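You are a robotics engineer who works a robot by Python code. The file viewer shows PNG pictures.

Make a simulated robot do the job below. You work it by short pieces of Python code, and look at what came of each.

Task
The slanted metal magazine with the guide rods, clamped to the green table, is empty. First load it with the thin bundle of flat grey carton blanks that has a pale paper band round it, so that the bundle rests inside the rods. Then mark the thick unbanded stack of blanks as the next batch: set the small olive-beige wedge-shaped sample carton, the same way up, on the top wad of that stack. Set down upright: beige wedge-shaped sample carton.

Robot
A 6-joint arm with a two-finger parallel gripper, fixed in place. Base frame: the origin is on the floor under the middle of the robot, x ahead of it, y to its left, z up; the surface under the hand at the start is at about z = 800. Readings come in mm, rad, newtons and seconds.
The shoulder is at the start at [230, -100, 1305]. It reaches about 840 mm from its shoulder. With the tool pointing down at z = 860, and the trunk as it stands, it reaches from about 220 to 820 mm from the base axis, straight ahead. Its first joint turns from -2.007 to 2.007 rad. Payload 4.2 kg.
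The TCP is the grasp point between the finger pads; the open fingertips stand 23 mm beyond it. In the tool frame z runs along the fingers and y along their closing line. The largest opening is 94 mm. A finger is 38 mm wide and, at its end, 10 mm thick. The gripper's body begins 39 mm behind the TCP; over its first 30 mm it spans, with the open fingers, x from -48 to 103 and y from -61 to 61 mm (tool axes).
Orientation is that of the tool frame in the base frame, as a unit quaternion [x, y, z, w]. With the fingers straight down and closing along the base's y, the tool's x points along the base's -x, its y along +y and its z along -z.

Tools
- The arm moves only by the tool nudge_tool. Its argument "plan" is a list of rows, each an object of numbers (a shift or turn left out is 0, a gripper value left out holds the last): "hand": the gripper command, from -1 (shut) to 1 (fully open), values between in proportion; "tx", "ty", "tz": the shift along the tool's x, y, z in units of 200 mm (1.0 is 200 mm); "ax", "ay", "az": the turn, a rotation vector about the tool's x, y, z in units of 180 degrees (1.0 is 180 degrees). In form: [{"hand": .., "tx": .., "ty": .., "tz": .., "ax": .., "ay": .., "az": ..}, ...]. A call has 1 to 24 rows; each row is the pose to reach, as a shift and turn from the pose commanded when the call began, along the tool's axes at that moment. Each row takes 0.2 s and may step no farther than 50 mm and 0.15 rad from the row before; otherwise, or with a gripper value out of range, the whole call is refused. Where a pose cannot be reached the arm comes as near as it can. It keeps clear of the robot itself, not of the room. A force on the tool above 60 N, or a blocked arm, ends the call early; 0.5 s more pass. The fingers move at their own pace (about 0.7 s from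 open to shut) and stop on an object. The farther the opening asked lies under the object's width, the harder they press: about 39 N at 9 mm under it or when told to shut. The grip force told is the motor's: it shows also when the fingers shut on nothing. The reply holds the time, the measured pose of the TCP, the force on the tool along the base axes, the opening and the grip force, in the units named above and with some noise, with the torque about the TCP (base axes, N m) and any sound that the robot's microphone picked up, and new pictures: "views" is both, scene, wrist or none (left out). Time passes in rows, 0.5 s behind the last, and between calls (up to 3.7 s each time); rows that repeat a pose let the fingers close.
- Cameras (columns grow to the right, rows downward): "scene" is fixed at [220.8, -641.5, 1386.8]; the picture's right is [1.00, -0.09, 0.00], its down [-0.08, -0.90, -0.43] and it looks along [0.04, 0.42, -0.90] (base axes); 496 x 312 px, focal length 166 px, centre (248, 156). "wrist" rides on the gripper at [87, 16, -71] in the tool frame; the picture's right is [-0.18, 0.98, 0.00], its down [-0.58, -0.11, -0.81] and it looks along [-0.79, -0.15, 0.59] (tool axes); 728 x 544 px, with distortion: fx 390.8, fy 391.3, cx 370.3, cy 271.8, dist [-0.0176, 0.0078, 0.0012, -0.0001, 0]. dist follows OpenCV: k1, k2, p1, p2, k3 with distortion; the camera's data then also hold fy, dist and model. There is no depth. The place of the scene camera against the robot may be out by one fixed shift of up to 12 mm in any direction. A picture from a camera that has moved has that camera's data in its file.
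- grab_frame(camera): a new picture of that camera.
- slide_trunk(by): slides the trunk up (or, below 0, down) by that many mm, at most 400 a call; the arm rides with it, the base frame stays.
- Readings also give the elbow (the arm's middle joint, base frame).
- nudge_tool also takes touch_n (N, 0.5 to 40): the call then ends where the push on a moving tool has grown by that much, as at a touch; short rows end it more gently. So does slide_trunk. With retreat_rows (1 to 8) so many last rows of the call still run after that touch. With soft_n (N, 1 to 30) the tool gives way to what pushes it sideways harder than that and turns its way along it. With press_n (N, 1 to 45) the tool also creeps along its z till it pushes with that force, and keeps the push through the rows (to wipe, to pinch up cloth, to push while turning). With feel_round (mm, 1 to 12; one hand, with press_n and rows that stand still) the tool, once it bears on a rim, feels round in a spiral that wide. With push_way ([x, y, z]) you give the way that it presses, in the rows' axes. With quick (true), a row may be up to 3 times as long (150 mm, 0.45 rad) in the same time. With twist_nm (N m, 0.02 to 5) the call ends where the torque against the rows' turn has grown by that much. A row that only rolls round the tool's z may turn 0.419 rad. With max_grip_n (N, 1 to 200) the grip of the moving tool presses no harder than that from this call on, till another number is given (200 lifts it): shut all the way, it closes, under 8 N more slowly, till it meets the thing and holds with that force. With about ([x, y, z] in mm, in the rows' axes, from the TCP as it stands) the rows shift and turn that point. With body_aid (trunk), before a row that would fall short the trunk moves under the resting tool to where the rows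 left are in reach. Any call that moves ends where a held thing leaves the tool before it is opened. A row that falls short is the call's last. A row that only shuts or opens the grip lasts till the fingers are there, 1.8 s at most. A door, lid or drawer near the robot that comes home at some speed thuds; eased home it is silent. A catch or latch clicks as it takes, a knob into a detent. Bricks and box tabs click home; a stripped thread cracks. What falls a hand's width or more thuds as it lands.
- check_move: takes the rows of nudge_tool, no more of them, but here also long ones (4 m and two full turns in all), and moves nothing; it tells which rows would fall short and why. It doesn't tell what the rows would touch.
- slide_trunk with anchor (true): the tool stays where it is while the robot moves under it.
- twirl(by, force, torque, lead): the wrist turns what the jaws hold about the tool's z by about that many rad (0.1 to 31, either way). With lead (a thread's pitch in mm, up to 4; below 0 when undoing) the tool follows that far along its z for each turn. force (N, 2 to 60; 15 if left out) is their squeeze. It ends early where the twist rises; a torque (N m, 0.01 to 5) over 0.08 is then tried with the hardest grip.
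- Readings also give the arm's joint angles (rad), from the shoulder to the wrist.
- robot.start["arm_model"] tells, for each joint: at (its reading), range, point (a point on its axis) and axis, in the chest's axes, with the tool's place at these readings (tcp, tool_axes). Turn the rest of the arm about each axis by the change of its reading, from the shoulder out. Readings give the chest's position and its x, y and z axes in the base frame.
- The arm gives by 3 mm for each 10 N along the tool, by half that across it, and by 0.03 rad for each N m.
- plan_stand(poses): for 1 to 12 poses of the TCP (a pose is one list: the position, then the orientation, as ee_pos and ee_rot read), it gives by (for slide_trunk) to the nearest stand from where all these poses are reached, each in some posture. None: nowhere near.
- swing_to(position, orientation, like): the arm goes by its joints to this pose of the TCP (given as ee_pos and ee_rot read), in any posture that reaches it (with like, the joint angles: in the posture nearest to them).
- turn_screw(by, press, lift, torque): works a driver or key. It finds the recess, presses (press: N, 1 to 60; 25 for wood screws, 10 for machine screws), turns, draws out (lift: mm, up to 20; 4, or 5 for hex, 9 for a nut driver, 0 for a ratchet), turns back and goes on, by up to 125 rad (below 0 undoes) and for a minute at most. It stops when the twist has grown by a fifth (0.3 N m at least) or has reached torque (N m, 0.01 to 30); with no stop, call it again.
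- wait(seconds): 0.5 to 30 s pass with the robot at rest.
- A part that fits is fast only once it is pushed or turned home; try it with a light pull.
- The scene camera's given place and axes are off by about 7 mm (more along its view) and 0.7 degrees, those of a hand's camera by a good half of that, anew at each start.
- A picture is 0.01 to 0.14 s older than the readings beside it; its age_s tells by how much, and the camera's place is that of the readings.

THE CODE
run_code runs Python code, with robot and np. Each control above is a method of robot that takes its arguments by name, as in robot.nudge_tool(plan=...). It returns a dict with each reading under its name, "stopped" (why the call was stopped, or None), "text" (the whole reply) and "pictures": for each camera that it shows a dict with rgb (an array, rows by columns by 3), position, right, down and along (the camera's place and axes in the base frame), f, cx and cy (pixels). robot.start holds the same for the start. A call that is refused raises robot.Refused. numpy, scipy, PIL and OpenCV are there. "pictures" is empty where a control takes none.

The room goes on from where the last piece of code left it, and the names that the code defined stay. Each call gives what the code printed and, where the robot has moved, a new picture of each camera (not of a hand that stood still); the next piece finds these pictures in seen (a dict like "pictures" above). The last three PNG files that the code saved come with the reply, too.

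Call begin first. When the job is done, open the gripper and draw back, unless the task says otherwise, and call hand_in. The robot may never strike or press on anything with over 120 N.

Request:
begin()

```text
The code runs in /workdir/runs/start0.
clock: 0.0
ee_pos: [463.9, -385.9, 1591.9]
ee_rot: [0.0, 1.0, 0.001, 0.0]
ft_force: [-0.7, 0.3, -0.2]
wrist_torque: [0.0, -0.01, 0.01]
grip_width: 94.0
finger_force: 0.0
joint angles: [0.887, 0.129, 0.0, 1.157, -0.003, 1.854, -0.881]
elbow: [278.3, -161.1, 1646.7]
trunk travel left (down, up): [-900.0, 90.0]
chest position: [230.0, -1.2, 1304.8]
chest axes: [[1.0, 0.0, 0.0], [0.0, 1.0, 0.0001], [0.0, -0.0001, 1.0]]
at 0 s; pictures: scene, wrist
```

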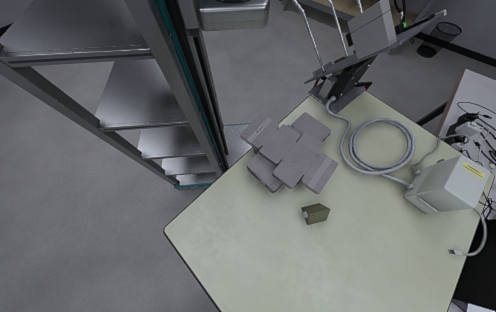

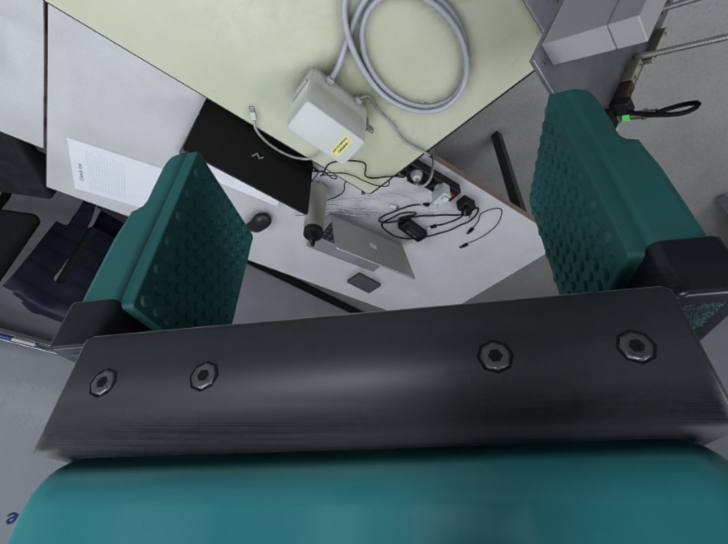

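```python
import json
from PIL import Image
s=robot.start
for k,v in s.items():
    if k!='pictures': print(k,v)
for c,p in s['pictures'].items():
    print(c,{k:v for k,v in p.items() if k!='rgb'})
im=Image.fromarray(s['pictures']['scene']['rgb']); im.resize((496*3,312*3),Image.LANCZOS).save('s.png')
```

```text
stopped None
text clock: 0.0
ee_pos: [463.9, -385.9, 1591.9]
ee_rot: [0.0, 1.0, 0.001, 0.0]
ft_force: [-0.7, 0.3, -0.2]
wrist_torque: [0.0, -0.01, 0.01]
grip_width: 94.0
finger_force: 0.0
joint angles: [0.887, 0.129, 0.0, 1.157, -0.003, 1.854, -0.881]
elbow: [278.3, -161.1, 1646.7]
trunk travel left (down, up): [-900.0, 90.0]
chest position: [230.0, -1.2, 1304.8]
chest axes: [[1.0, 0.0, 0.0], [0.0, 1.0, 0.0001], [0.0, -0.0001, 1.0]]
clock 0.0
ee_pos [463.9, -385.9, 1591.9]
ee_rot [0.0, 1.0, 0.001, 0.0]
ft_force [-0.7, 0.3, -0.2]
wrist_torque [0.0, -0.01, 0.01]
grip_width 94.0
finger_force 0.0
joint angles [0.887, 0.129, 0.0, 1.157, -0.003, 1.854, -0.881]
elbow [278.3, -161.1, 1646.7]
trunk travel left (down, up) [-900.0, 90.0]
chest position [230.0, -1.2, 1304.8]
chest axes [[1.0, 0.0, 0.0], [0.0, 1.0, 0.0001], [0.0, -0.0001, 1.0]]
arm_model {'at': [0.88593, 0.12968, 0.0, 1.15768, -0.00367, 1.85424, -0.88209], 'range': [[-1.95477, 1.95477], [-0.31416, 2.70526], [0.0, 0.0], [0.03491, 2.56563], [-1.46608, 1.46608], [-2.00713, 2.00713], [-3.00197, 3.00197]], 'point': [[-0.1, -99.9, -99.9], [-0.1, -99.9, 0.1], [8.5, -110.4, 104.1], [51.4, -162.9, 342.2], [187.2, -329.1, 442.8], [233.6, -385.5, 464.1], [233.5, -385.5, 394.1]], 'axis': [[0.0, -0.0001, -1.0], [0.7745, 0.6326, 0.0], [0.0, 0.0, 0.0], [0.7745, 0.6326, 0.0], [0.177, -0.2167, -0.9601], [0.7723, 0.6353, -0.001], [-0.0007, -0.0008, -1.0]], 'slides': [False, False, False, False, False, False, False], 'tcp': [233.5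, -385.6, 287.1], 'tool_axes': [[-1.0, 0.0002, 0.0007], [0.0002, 1.0, -0.0008], [-0.0007, -0.0008, -1.0]]}
scene {'position': array([ 220.8, -641.5, 1386.8]), 'right': array([ 0.9961, -0.0884,  0.    ]), 'down': array([-0.08  , -0.9012, -0.4259]), 'along': array([ 0.0377,  0.4243, -0.9048]), 'f': 166.2, 'cx': 248.0, 'cy': 156.0, 'age_s': 0.025}
wrist {'position': array([ 376.1, -369.7, 1663.7]), 'right': array([ 0.1839,  0.983 , -0.0015]), 'down': array([ 0.5827, -0.1078,  0.8055]), 'along': array([ 0.7916, -0.1491, -0.5927]), 'f': 390.8, 'cx': 370.3, 'cy': 271.8, 'fy': 391.3, 'dist': array([-0.0176,  0.0078,  0.0012, -0.0001,  0.    ]), 'model': 'radial', 'age_s': 0.023}
at 0 s; pictures: s.png
```

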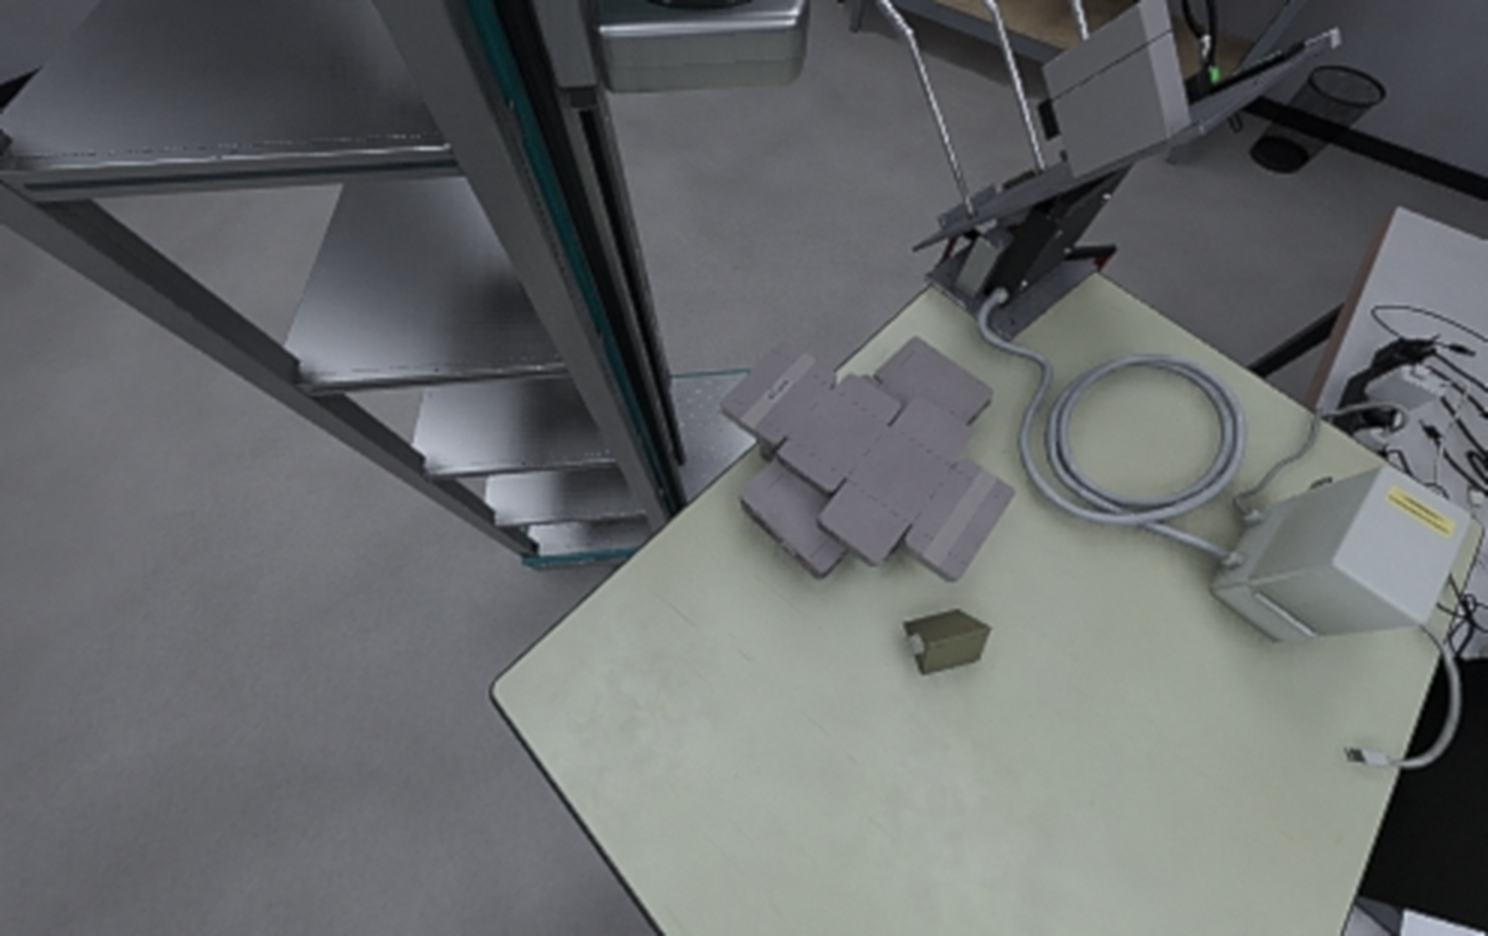

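```python
import cv2, pickle
from scipy.spatial.transform import Rotation as Rot, Slerp
np.set_printoptions(precision=3, suppress=True, linewidth=150)
ST={'r':robot.start,'hand':1.0}
def pose(r=None):
    r=r or ST['r']
    return np.array(r['ee_pos'],float), Rot.from_quat(r['ee_rot']).as_matrix()
def rep(r,full=False):
    ST['r']=r
    p,R=pose(r)
    print('t',r['clock'],'pos',p,'x',R[:,0],'y',R[:,1],'z',R[:,2],'F',r['ft_force'],'T',r['wrist_torque'],'w',r['grip_width'],'gf',r['finger_force'],'stop',r['stopped'])
    print('   q',r['joint angles'],'elbow',r['elbow'],'chest z',r['chest position'][2])
    if full: print(r['text'])
    else:
        for l in r['text'].split('\n'):
            if any(k in l.lower() for k in ['sound','short','heard','thud','click','left the','fell']): print('   !!',l)
    return r
def row(p0,R0,p,R,hand=None):
    t=R0.T@(p-p0)/200; a=Rot.from_matrix(R0.T@R).as_rotvec()/np.pi
    d=dict(tx=float(t[0]),ty=float(t[1]),tz=float(t[2]),ax=float(a[0]),ay=float(a[1]),az=float(a[2]))
    if hand is not None: d['hand']=float(hand)
    return d
def path(p0,R0,p,R,step=40,astep=0.12):
    rv=Rot.from_matrix(R0.T@R).as_rotvec()
    n=max(1,int(np.ceil(np.linalg.norm(p-p0)/step)),int(np.ceil(np.linalg.norm(rv)/astep)))
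    return [(p0+(p-p0)*i/n, R0@Rot.from_rotvec(rv*i/n).as_matrix()) for i in range(1,n+1)]
def check(p,R,p0=None,R0=None):
    if p0 is None: p0,R0=pose()
    r=robot.check_move(plan=[row(p0,R0,np.array(p,float),R)])
    return r['text']
def goto(p,R=None,step=40,astep=0.12,hand=None,**kw):
    p0,R0=pose(); p=np.array(p,float)
    if R is None: R=R0
    pts=path(p0,R0,p,R,step,astep)
    while pts:
        ch,pts=pts[:24],pts[24:]
        r=robot.nudge_tool(plan=[row(p0,R0,a,b,hand) for a,b in ch],**kw)
        rep(r)
        if r['stopped']: return r
        p0,R0=pose()
    return r
def Rz(d): return Rot.from_euler('z',d,degrees=True).as_matrix()
def Ry(d): return Rot.from_euler('y',d,degrees=True).as_matrix()
def Rx(d): return Rot.from_euler('x',d,degrees=True).as_matrix()
RD=np.diag([-1.,1,-1])
PICS={}
def snap(name,cam='wrist',scale=2,save=True):
    p=robot.grab_frame(camera=cam)['pictures'][cam]
    PICS[name]=p
    pickle.dump(p,open(name+'.pkl','wb'))
    if save:
        im=Image.fromarray(p['rgb']); im.resize((im.width*scale,im.height*scale),Image.LANCZOS).save(name+'.png')
    return p
def Kd(p):
    K=np.array([[p['f'],0,p['cx']],[0,p.get('fy',p['f']),p['cy']],[0,0,1.]]); d=np.array(p.get('dist',np.zeros(5)),float)
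    return K,d
def Rc(p): return np.stack([p['right'],p['down'],p['along']],1)
def ray(p,u,v):
    if isinstance(p,str): p=PICS[p]
    K,d=Kd(p); x=cv2.undistortPoints(np.array([[[u,v]]],float),K,d)[0,0]
    w=Rc(p)@np.array([x[0],x[1],1.]); return np.array(p['position'],float),w/np.linalg.norm(w)
def onz(p,u,v,z):
    o,d=ray(p,u,v); return o+d*(z-o[2])/d[2]
def proj(p,X):
    if isinstance(p,str): p=PICS[p]
    K,d=Kd(p); X=np.atleast_2d(np.array(X,float)); c=(X-p['position'])@np.linalg.inv(Rc(p)).T
    return cv2.projectPoints(c,np.zeros(3),np.zeros(3),K,d)[0][:,0]
def tri(obs):
    A=np.zeros((3,3));b=np.zeros(3)
    for n,u,v in obs:
        o,d=ray(n,u,v); M=np.eye(3)-np.outer(d,d); A+=M;b+=M@o
    X=np.linalg.solve(A,b)
    return X,[np.round(proj(n,X)[0]-[u,v],1).tolist() for n,u,v in obs]
def crop(name,x0,y0,x1,y1,s=4,out=None,gain=1.0,grid=20,gamma=1.0):
    from PIL import ImageDraw
    p=PICS[name]; a=(np.clip((p['rgb'][y0:y1,x0:x1]/255.)**gamma*gain,0,1)*255).astype(np.uint8)
    im=Image.fromarray(a).resize(((x1-x0)*s,(y1-y0)*s),Image.BICUBIC); d=ImageDraw.Draw(im)
    if grid:
        for x in range(-(-x0//grid)*grid,x1,grid):
            X=(x-x0+.5)*s; d.line([X,0,X,8],fill='yellow'); d.text((X+2,8),str(x),fill='yellow')
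        for y in range(-(-y0//grid)*grid,y1,grid):
            Y=(y-y0+.5)*s; d.line([0,Y,8,Y],fill='yellow'); d.text((10,Y-5),str(y),fill='yellow')
    im.save(out or name+'_c.png'); return im
PICS['s0']=robot.start['pictures']['scene']; PICS['w0']=robot.start['pictures']['wrist']
p0,R0=pose()
print(check(p0,Rz(55)@RD))
goto(p0,Rz(55)@RD)
snap('w1');
```

```text
every row is in reach
t 2.0 pos [ 463.6 -386.7 1591.4] x [-0.572 -0.82  -0.001] y [-0.82   0.572  0.002] z [-0.001  0.002 -1.   ] F [0.4, 0.3, -0.6] T [0.03, 0.01, 0.0] w 94.0 gf 0.1 stop None
   q [0.887, 0.134, 0.0, 1.154, -0.005, 1.855, -1.843] elbow [280.4, -166.3, 1646.6] chest z 1304.8
at 2 s; pictures: scene, wrist, w1.png
```

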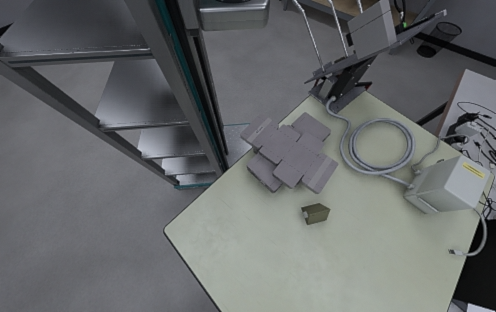

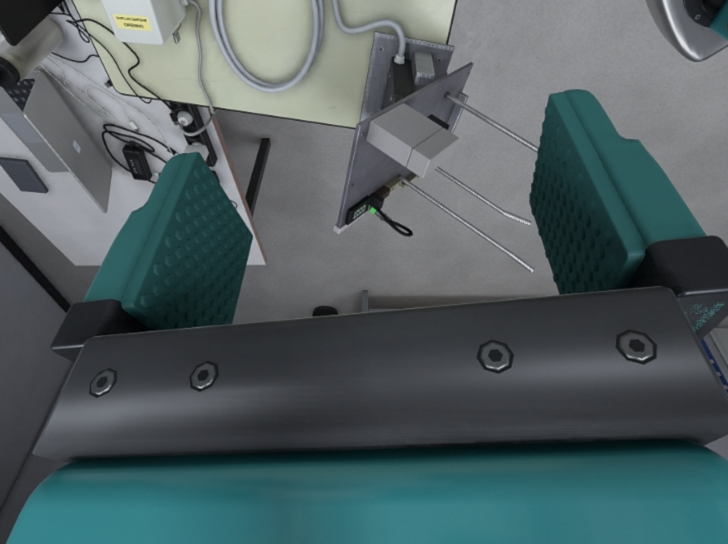

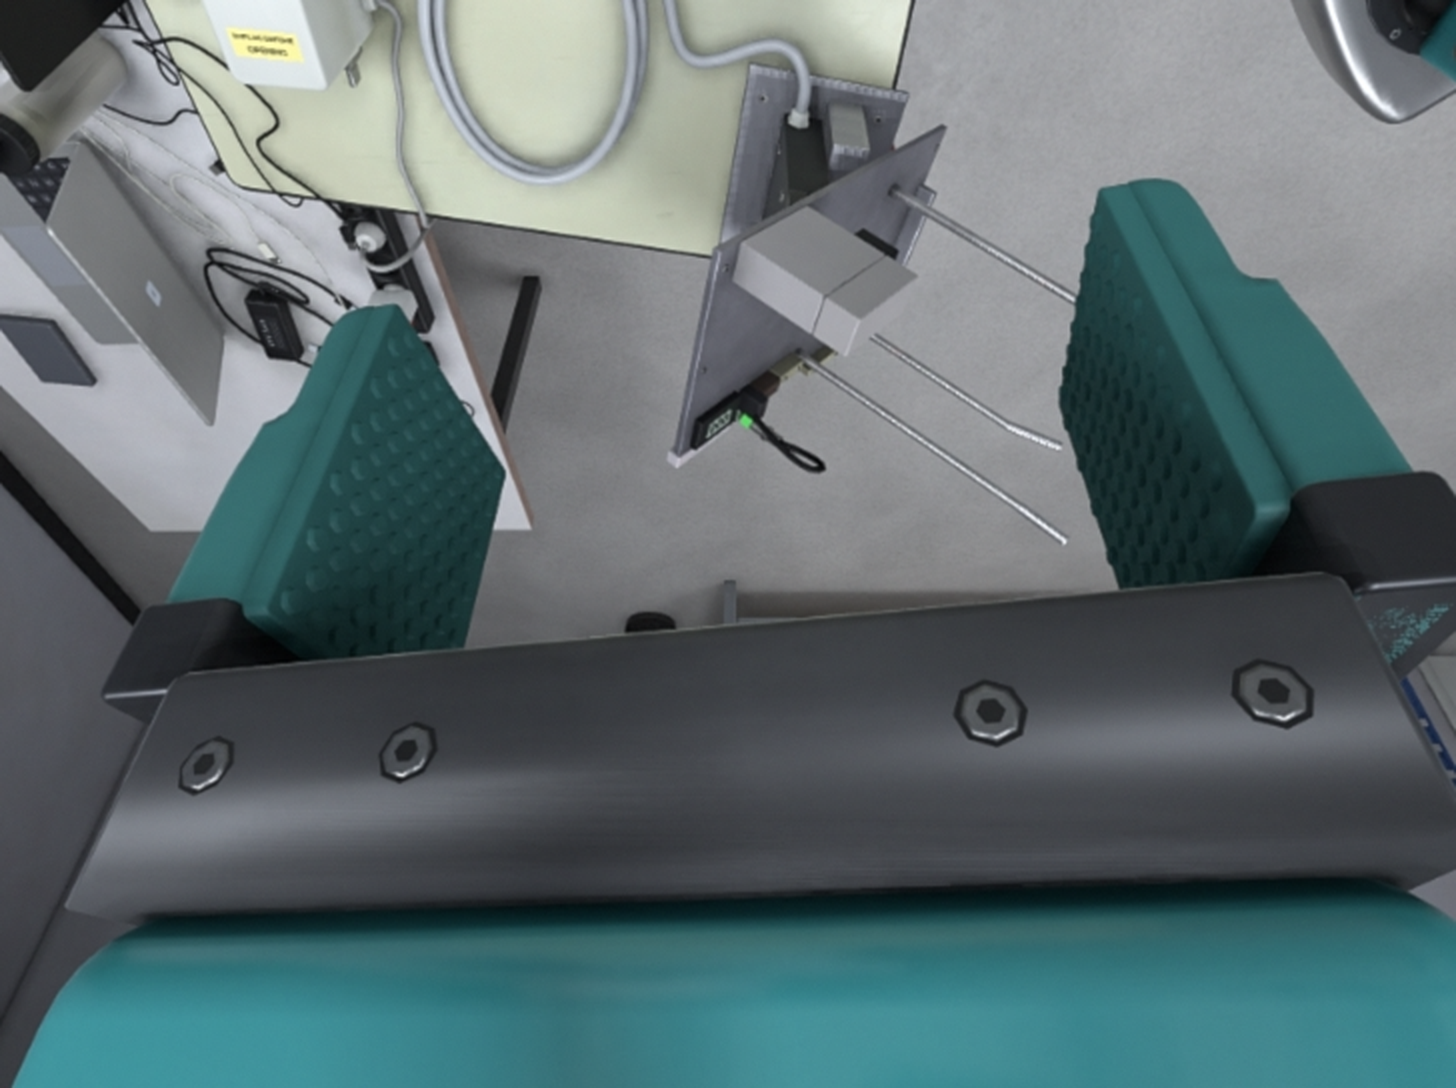

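```python
crop('w1',320,20,560,290,s=4,out='a.png')
p0,R0=pose()
print(check([480,-100,1592],Rz(10)@RD))
print(check([520,200,1592],Rz(-50)@RD))
goto([480,-100,1592],Rz(10)@RD)
snap('w2');
```

```text
every row is in reach
every row is in reach
t 4.1 pos [ 478.5  -98.7 1592.8] x [-0.985 -0.175  0.004] y [-0.175  0.985 -0.004] z [-0.004 -0.004 -1.   ] F [0.2, 0.7, 0.2] T [0.05, -0.04, 0.0] w 94.0 gf 0.1 stop None
   q [-0.002, -0.22, 0.0, 1.531, -0.024, 1.836, -0.15] elbow [188.0, -100.8, 1655.2] chest z 1304.8
at 4 s; pictures: scene, wrist, a.png, w2.png
```

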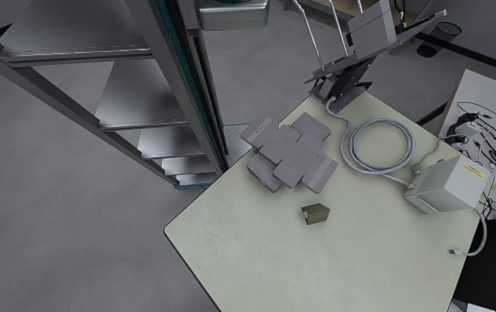

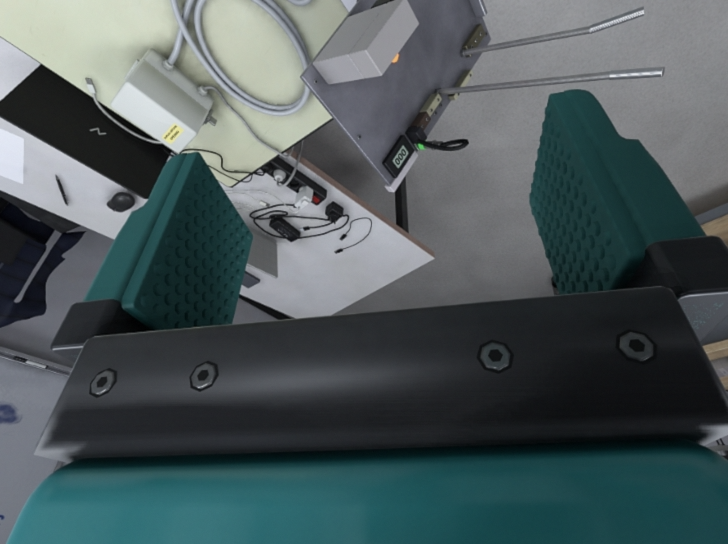

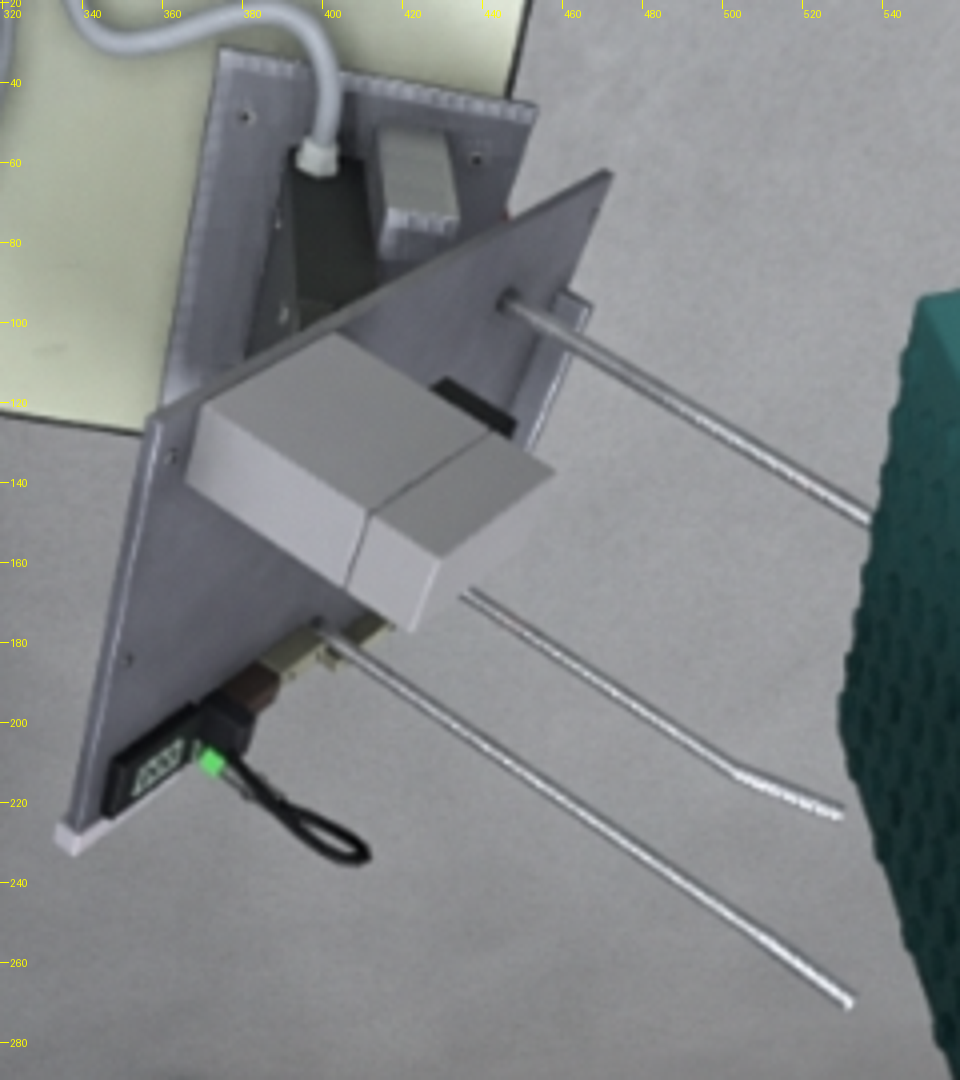

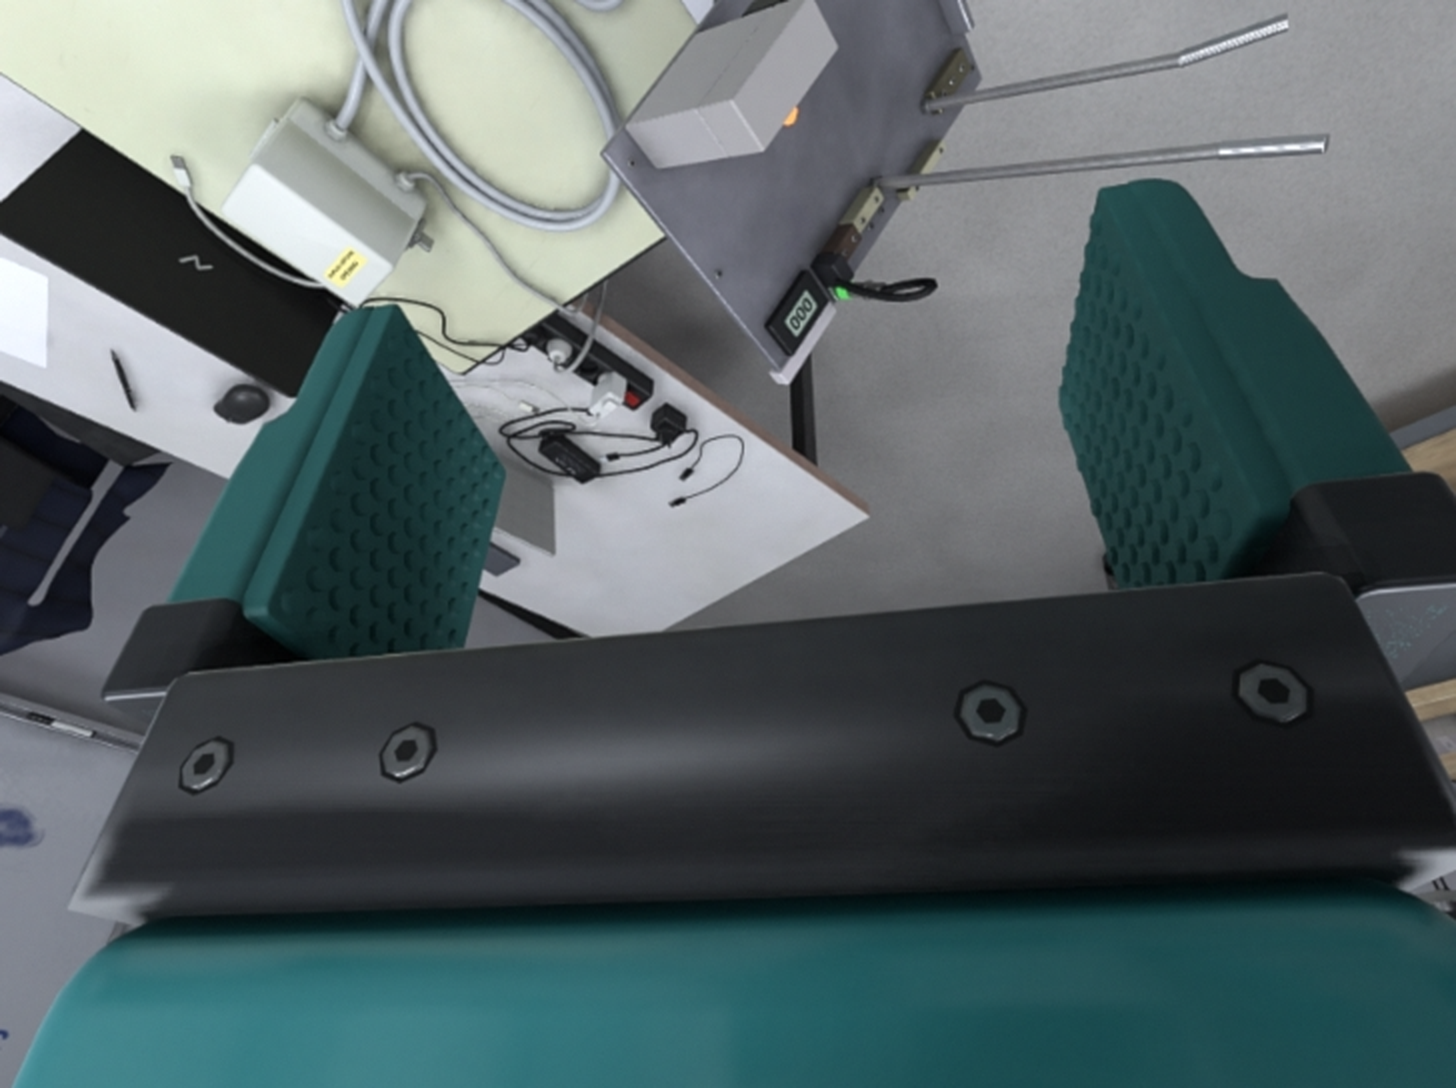

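```python
print('rodA tip',tri([('w1',532,270),('w2',663,72)]))
print('rodA base',tri([('w1',398,175),('w2',438,91)]))
print('rodB tip',tri([('w1',530,223),('w2',644,11)]))
print('plate corner',tri([('w1',357,124),('w2',302,77)]))
print('plate corner2',tri([('w1',337,232),('w2',391,191)]))
goto([520,200,1592],Rz(-50)@RD)
snap('w3');
```

```text
rodA tip (array([ 635.029,  266.403, 1167.787]), [[0.0, -0.0], [-0.0, 0.1]])
rodA base (array([788.909,  24.966, 931.605]), [[-0.1, 0.1], [0.0, -0.1]])
rodB tip (array([ 615.58 ,  289.217, 1029.194]), [[-0.2, 0.2], [0.1, -0.5]])
plate corner (array([ 678.936, -205.475, 1092.314]), [[0.0, -0.0], [0.0, 0.0]])
plate corner2 (array([ 889.397,  -67.364, 1105.816]), [[0.1, -0.1], [0.0, 0.1]])
t 6.3 pos [ 524.8  199.1 1588.2] x [-0.641  0.768 -0.008] y [0.768 0.641 0.002] z [ 0.006 -0.005 -1.   ] F [-0.3, -0.5, -0.3] T [0.04, -0.04, 0.01] w 94.0 gf 0.0 stop None
   q [-0.792, 0.305, 0.0, 0.925, -0.021, 1.911, 1.688] elbow [327.9, -0.8, 1627.8] chest z 1304.8
at 6 s; pictures: scene, wrist, w3.png
```

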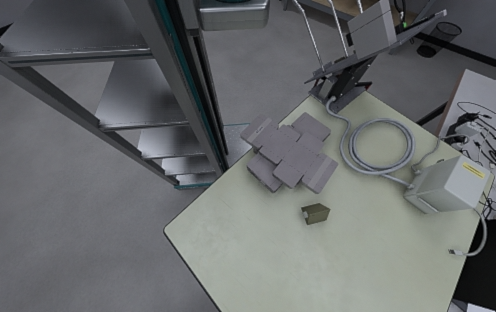

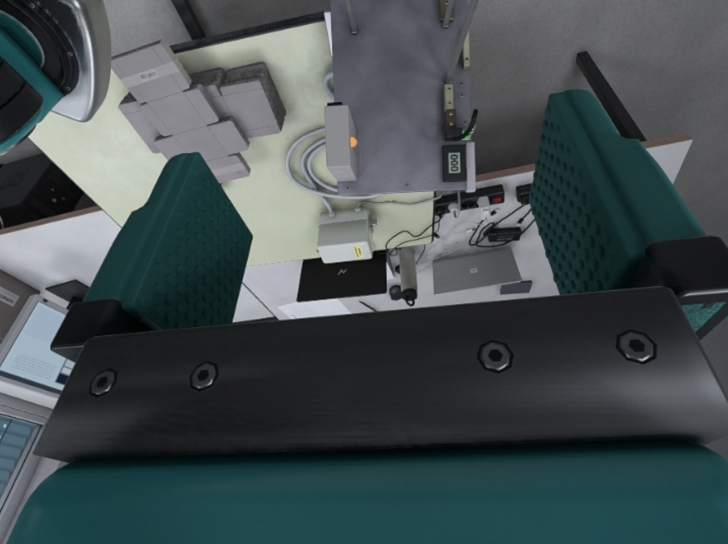

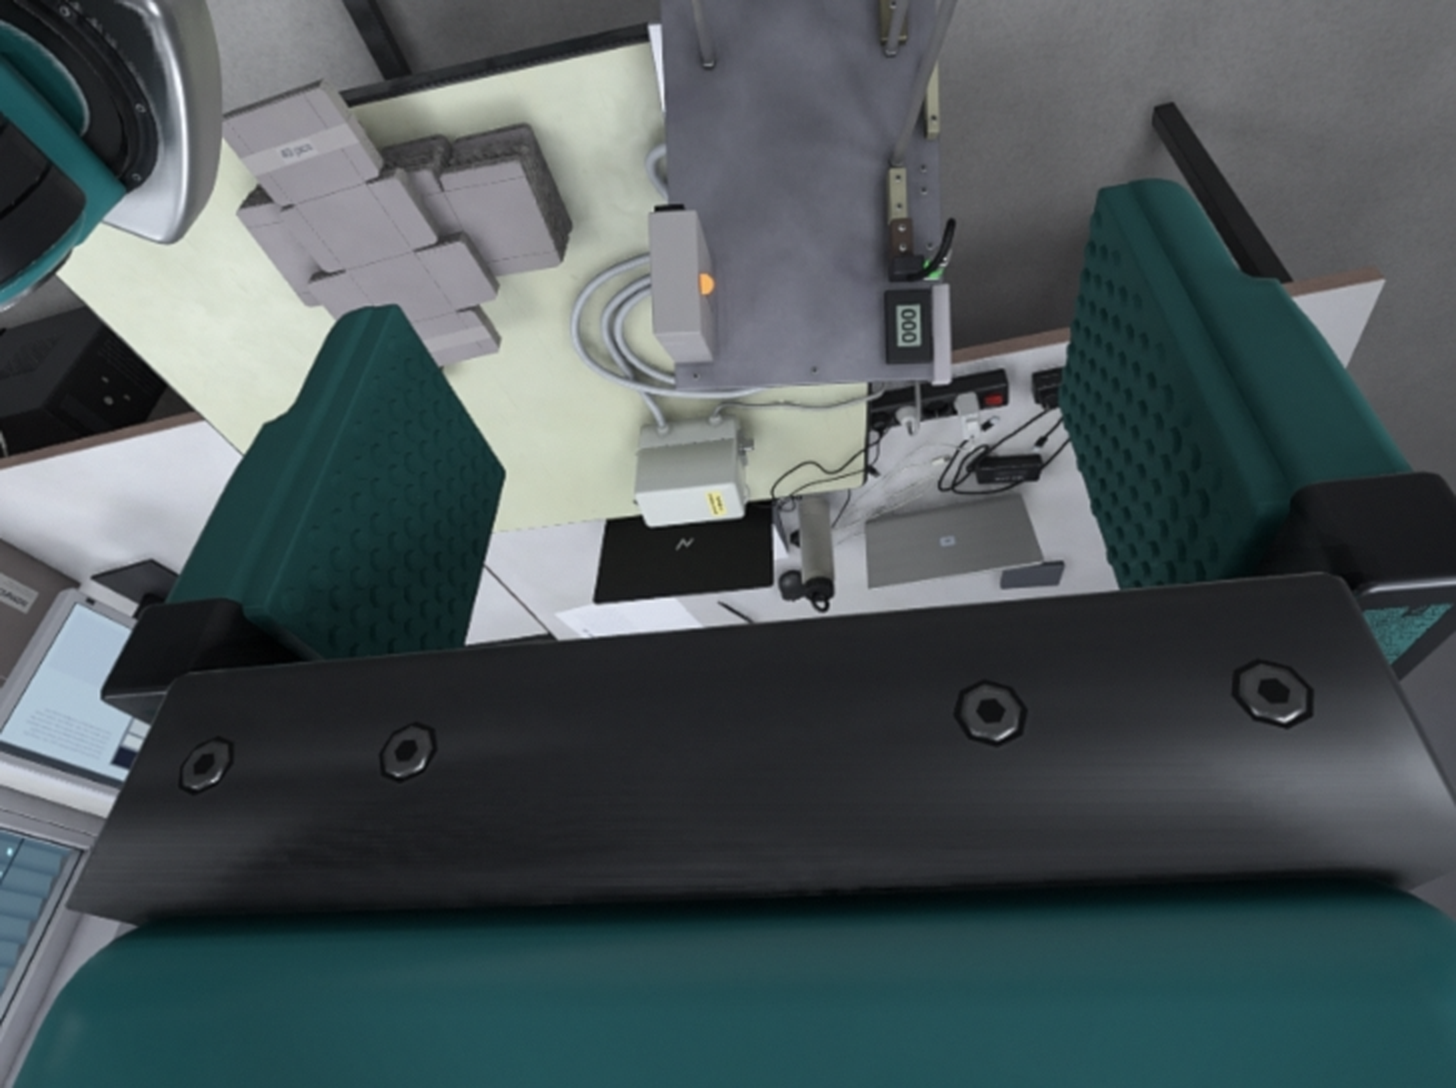

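```python
Rv=Rz(-55)@RD
print(check([500,430,1480],Rv))
goto([500,430,1480],Rv)
snap('w4',save=False); crop('w4',200,0,560,300,s=4,out='a.png');
```

```text
would fall short: row 1 (row 1: joint 5 at its end (1 is at the shoulder); short by 69.0 mm and 0.035 rad; no clear posture reaches the last pose from here; it does with the tool turned by [0.524, -0.087, 0.0] rad about the base axes; with body_aid the robot looks for a place from which the rows are in reach)
t 7.9 pos [ 507.4  365.2 1512.8] x [-0.594  0.805  0.004] y [ 0.805  0.594 -0.   ] z [-0.003  0.004 -1.   ] F [0.1, -0.2, 0.8] T [0.04, 0.01, 0.0] w 94.0 gf 0.0 stop None
   q [-1.035, 0.815, 0.0, 0.291, 0.007, 2.03, 1.963] elbow [371.5, 137.2, 1517.8] chest z 1304.8
   !! out of reach, approached as far as the arm can: row 6 (row 6: joint 5 at its end (1 is at the shoulder); short by 35.0 mm and 0.017 rad)
at 8 s; pictures: scene, wrist, a.png
```

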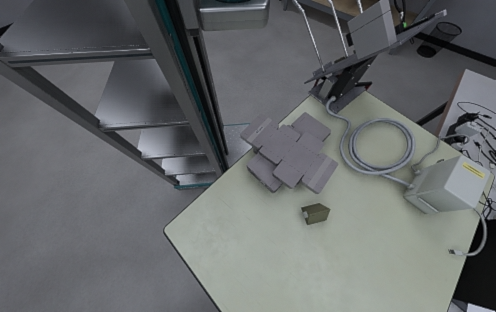

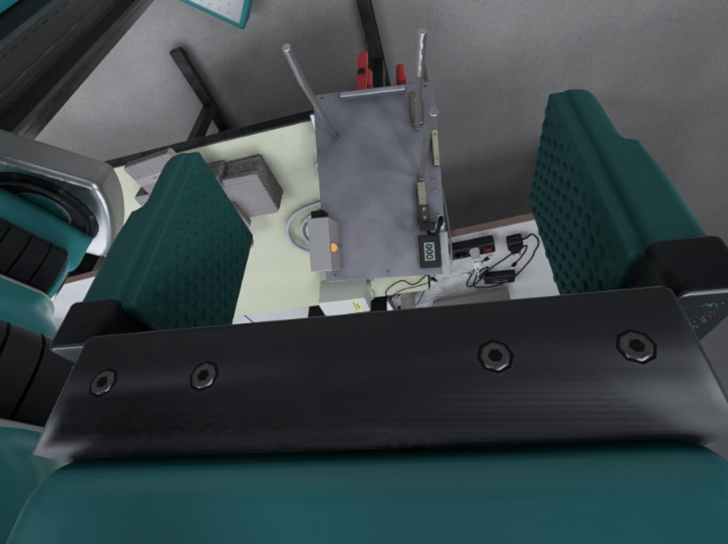

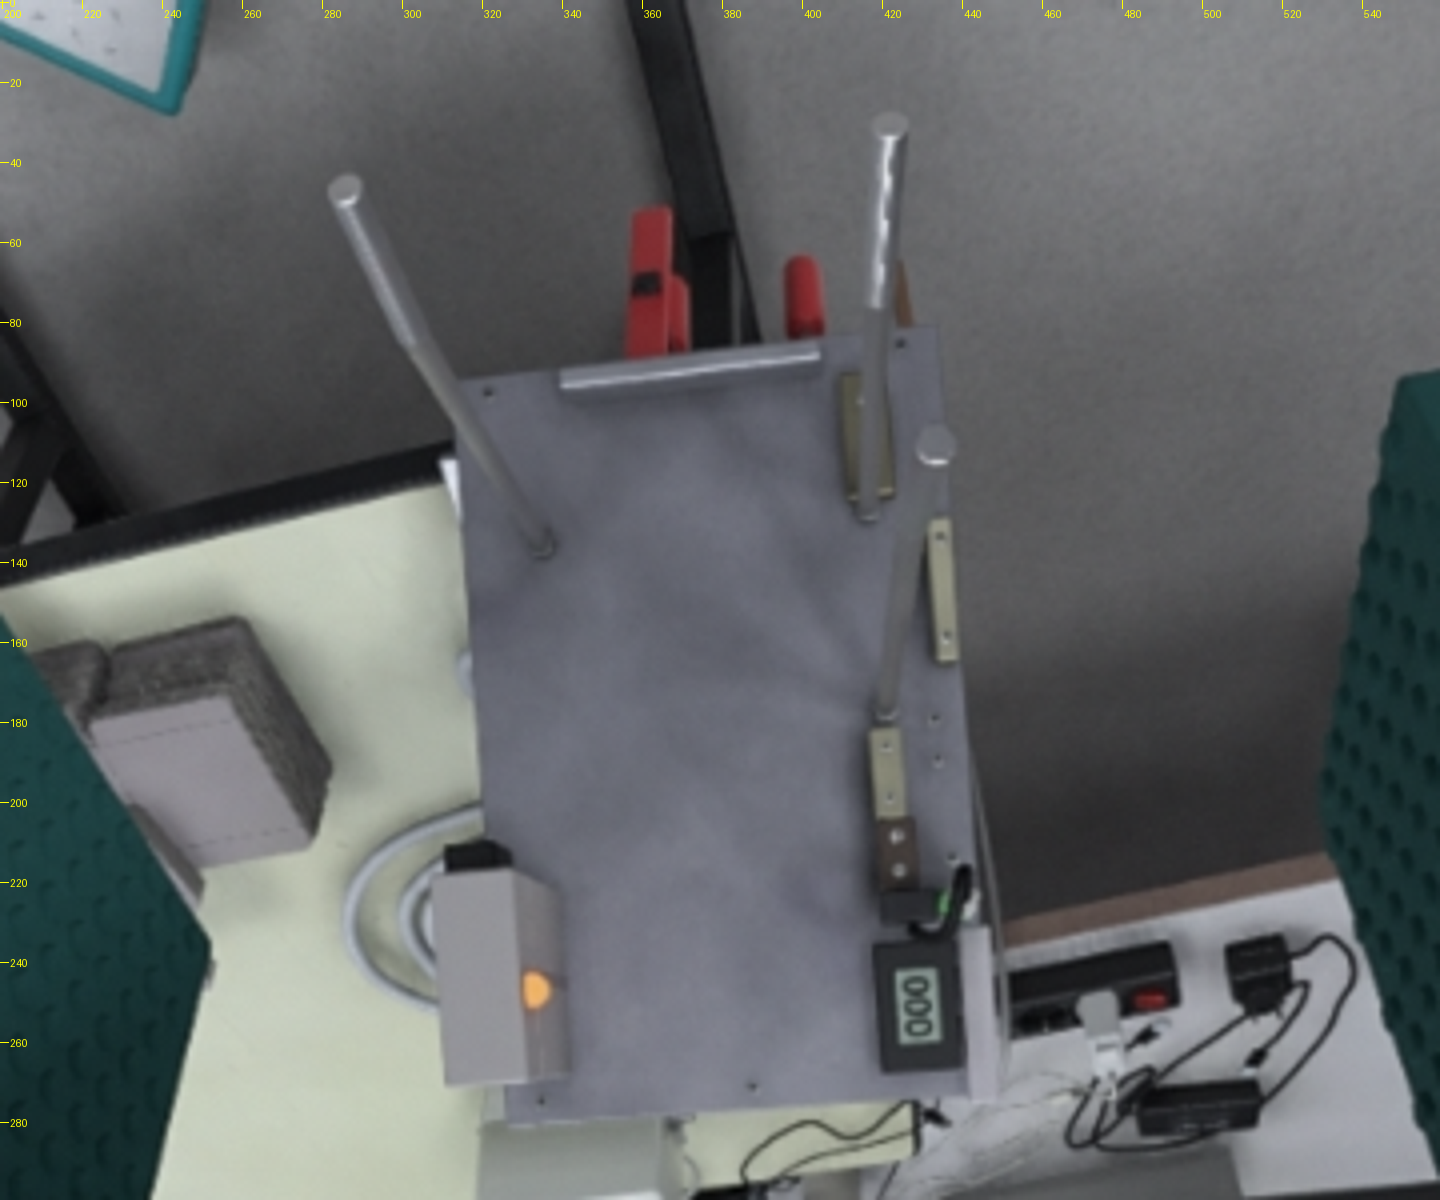

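```python
crop('w3',300,0,500,210,s=6,out='a.png',gamma=0.8)
crop('w2',290,0,680,200,s=4,out='b.png',gamma=0.8)
crop('w3',100,20,300,200,s=6,out='c.png');
```

```text
at 8 s; pictures: a.png, b.png, c.png
```

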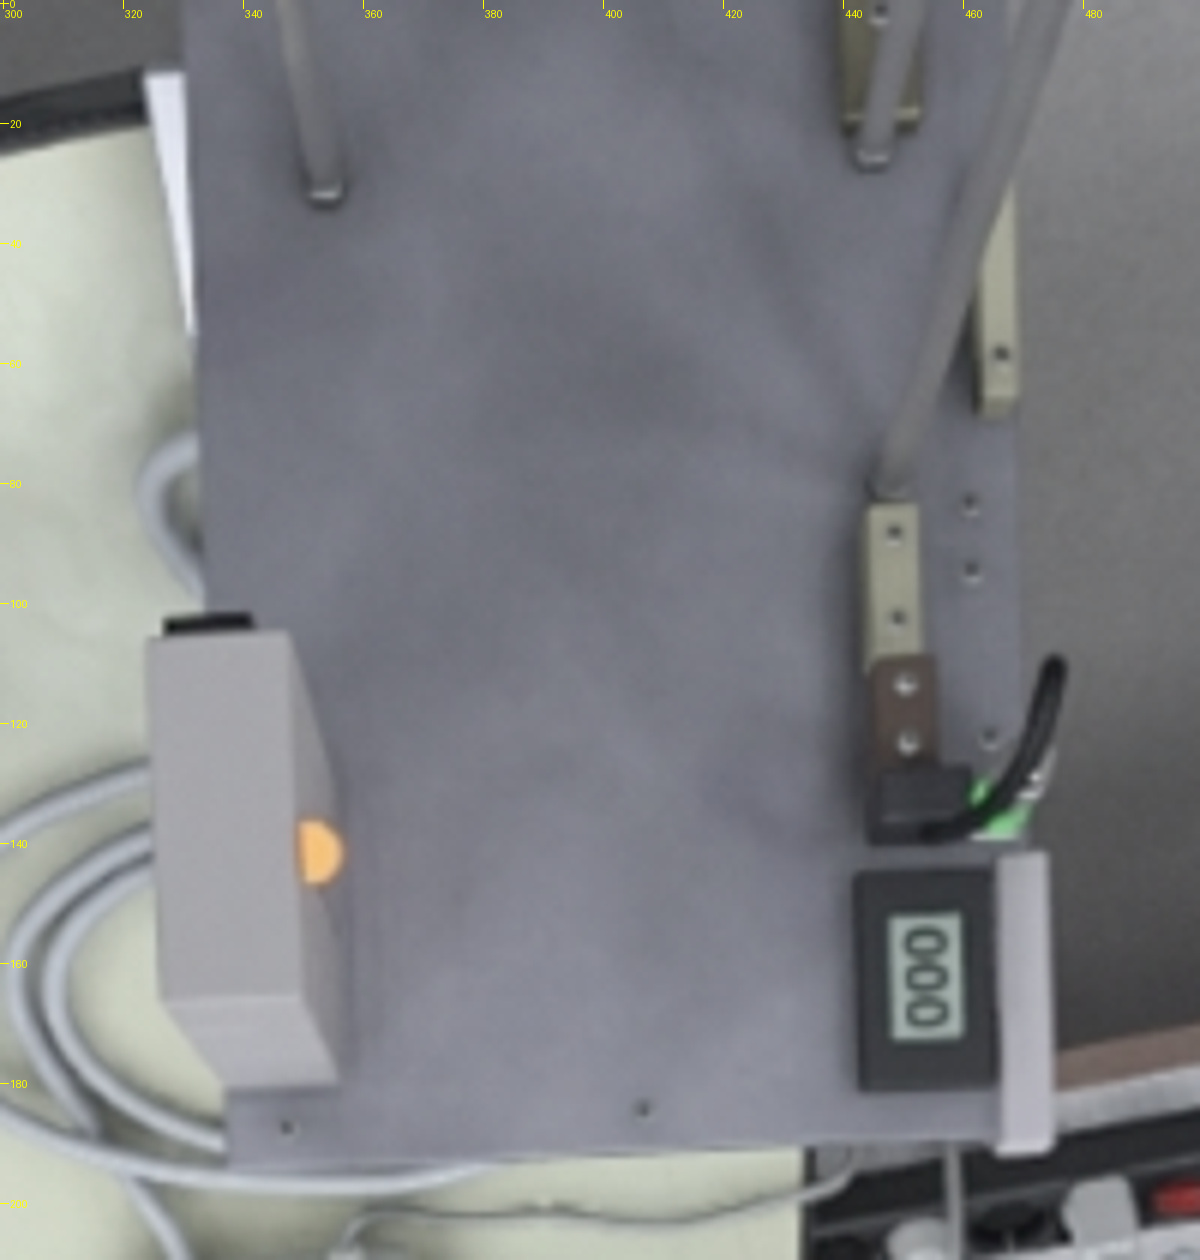

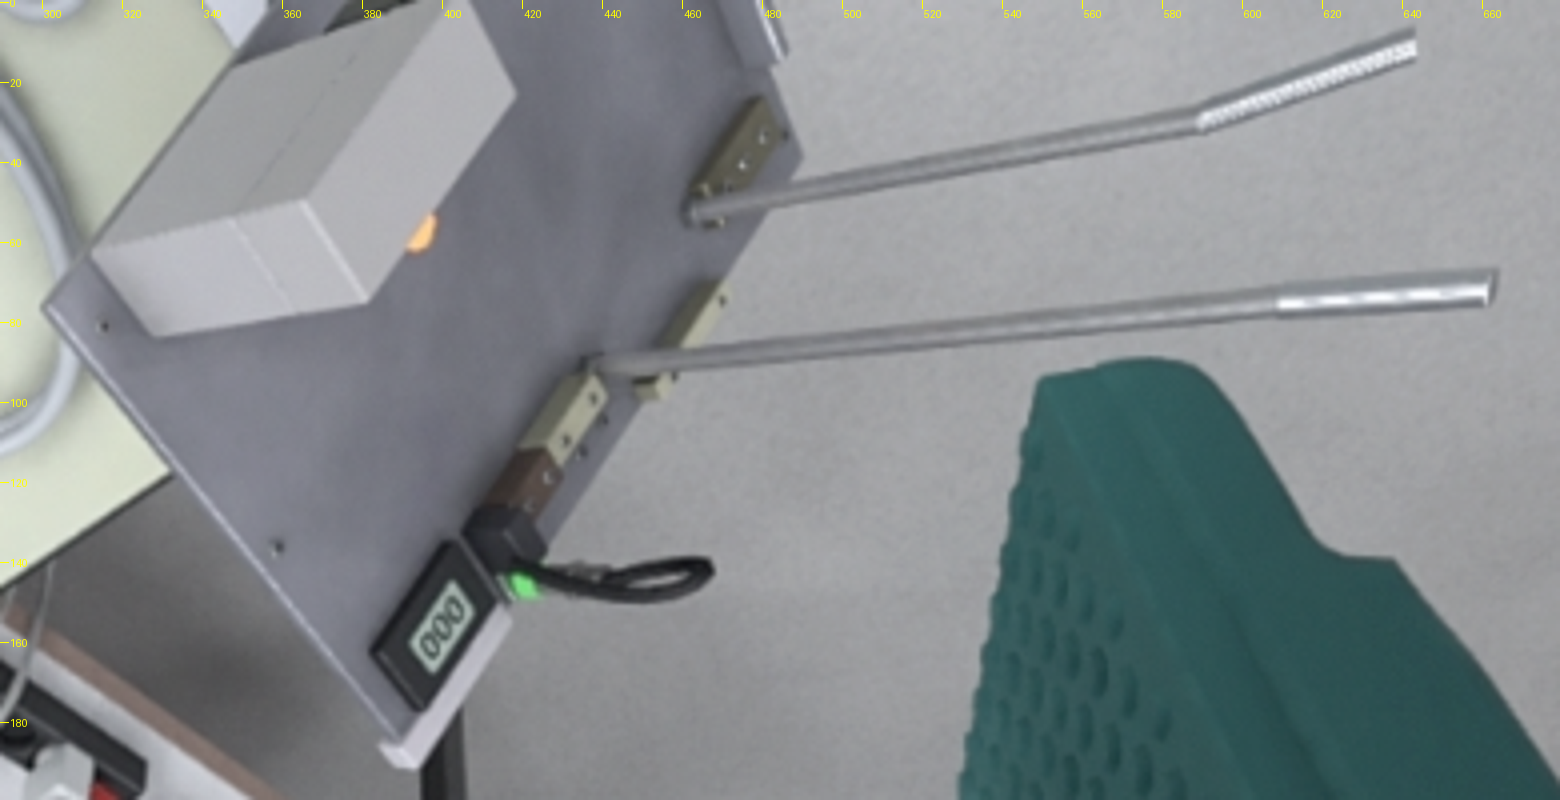

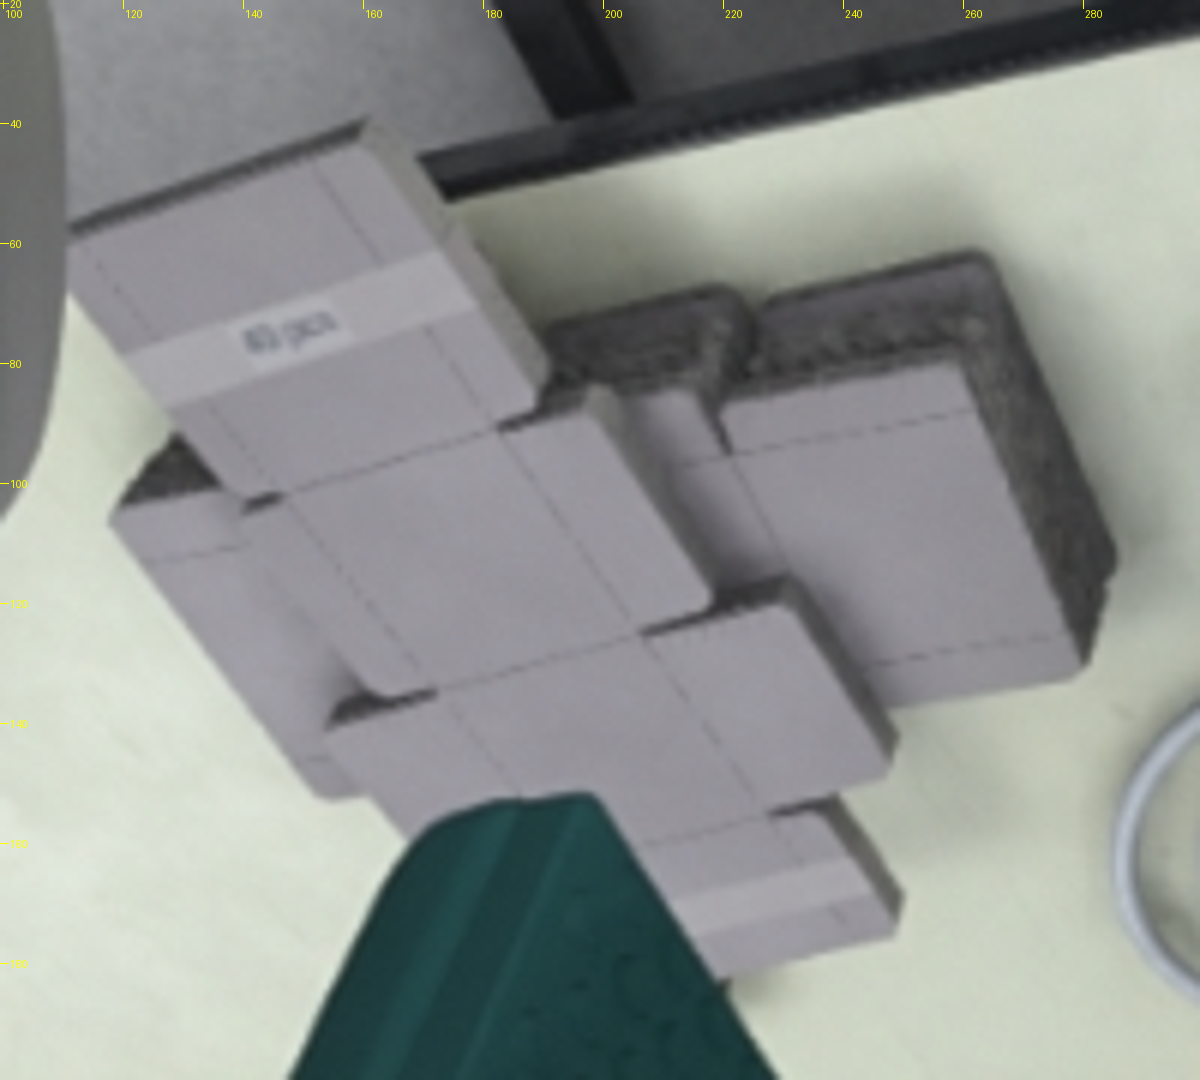

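```python
F={
'Cbase':[('w4',334.75,136.5),('w3',353.5,31.5),('w1',446.5,94.25)],
'Bbase':[('w4',416.5,127.75),('w3',444.8,25.5),('w2',462.5,52.25)],
'Abase':[('w4',421,177.75),('w3',447.5,80.3),('w2',437.75,91),('w1',399,176)],
'Btip':[('w4',422,30.75),('w2',643.25,10.25),('w1',530.25,222.5)],
'Bbend':[('w4',419.5,76),('w2',589,29.25),('w1',504,212.25)],
'Atip':[('w4',433.25,110.5),('w2',663,71.25),('w1',532.25,270)],
'sTL':[('w4',334.75,274.5),('w3',347.3,187.5),('w2',315.5,81),('w1',363,133.75)],
'sTM':[('w4',387.75,270.75),('w3',406.7,184.3),('w2',359.25,136.25),('w1',351.75,184.25)],
'sR1':[('w4',433,179.25),('w3',461,83.5),('w2',440.25,104.25)],
'sR2':[('w4',433.75,190),('w3',461.3,94.5),('w2',435.25,112.75)],
'sBR':[('w4',424.5,85.25),('w2',485.75,33)],
}
P={}
for k,o in F.items():
    P[k],e=tri(o); print(k,P[k],e)
pts=np.array([P[k] for k in ['sTL','sTM','sR1','sR2','sBR']])
c=pts.mean(0); n=np.linalg.svd(pts-c)[2][2]; n*=np.sign(n[2]); print('n',n,(pts-c)@n, np.degrees(np.arccos(n[2])), np.degrees(np.arctan2(n[1],n[0])))
d=P['Bbend']-P['Bbase']; print(d/np.linalg.norm(d),np.linalg.norm(d))
```

```text
Cbase [609.546 -22.732 871.526] [[-1.3, -1.6], [-2.1, -0.4], [-2.7, 2.7]]
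Bbase [749.94   71.588 876.83 ] [[-1.4, -1.6], [-1.8, -1.1], [-0.7, 4.6]]
Abase [784.749  19.091 951.871] [[-1.9, -3.0], [-2.4, -1.2], [-1.5, 3.4], [-1.1, 2.4]]
Btip [ 614.985  280.665 1038.097] [[-4.1, -3.8], [-2.3, 2.3], [-1.0, 1.6]]
Bbend [ 646.766  223.2   1022.592] [[-4.3, -3.7], [-1.8, 2.8], [-1.1, 1.6]]
Atip [ 632.725  257.68  1176.741] [[-3.1, -3.2], [-2.8, 2.5], [-0.1, 1.2]]
sTL [ 687.695 -186.524 1095.322] [[-1.1, -1.3], [-1.7, -1.0], [-0.2, 2.8], [-1.3, 1.7]]
sTM [ 782.145 -125.2   1095.17 ] [[-0.9, -1.7], [-1.6, -0.9], [-0.7, 2.1], [-0.8, 1.8]]
sR1 [809.002  28.693 958.46 ] [[-1.0, -1.6], [-1.7, -0.7], [-0.3, 3.8]]
sR2 [815.334  18.43  976.571] [[-1.0, -1.8], [-1.6, -0.2], [-0.1, 3.6]]
sBR [739.601 126.178 810.464] [[-2.2, -1.7], [-0.6, 3.2]]
n [-0.438  0.642  0.629] [ 0.704 -1.429 -0.405  1.624 -0.494] 51.02027651619994 124.32786387576763
[-0.44   0.647  0.622] 234.26017371709173
at 8 s; pictures: none, as the robot has not moved
```

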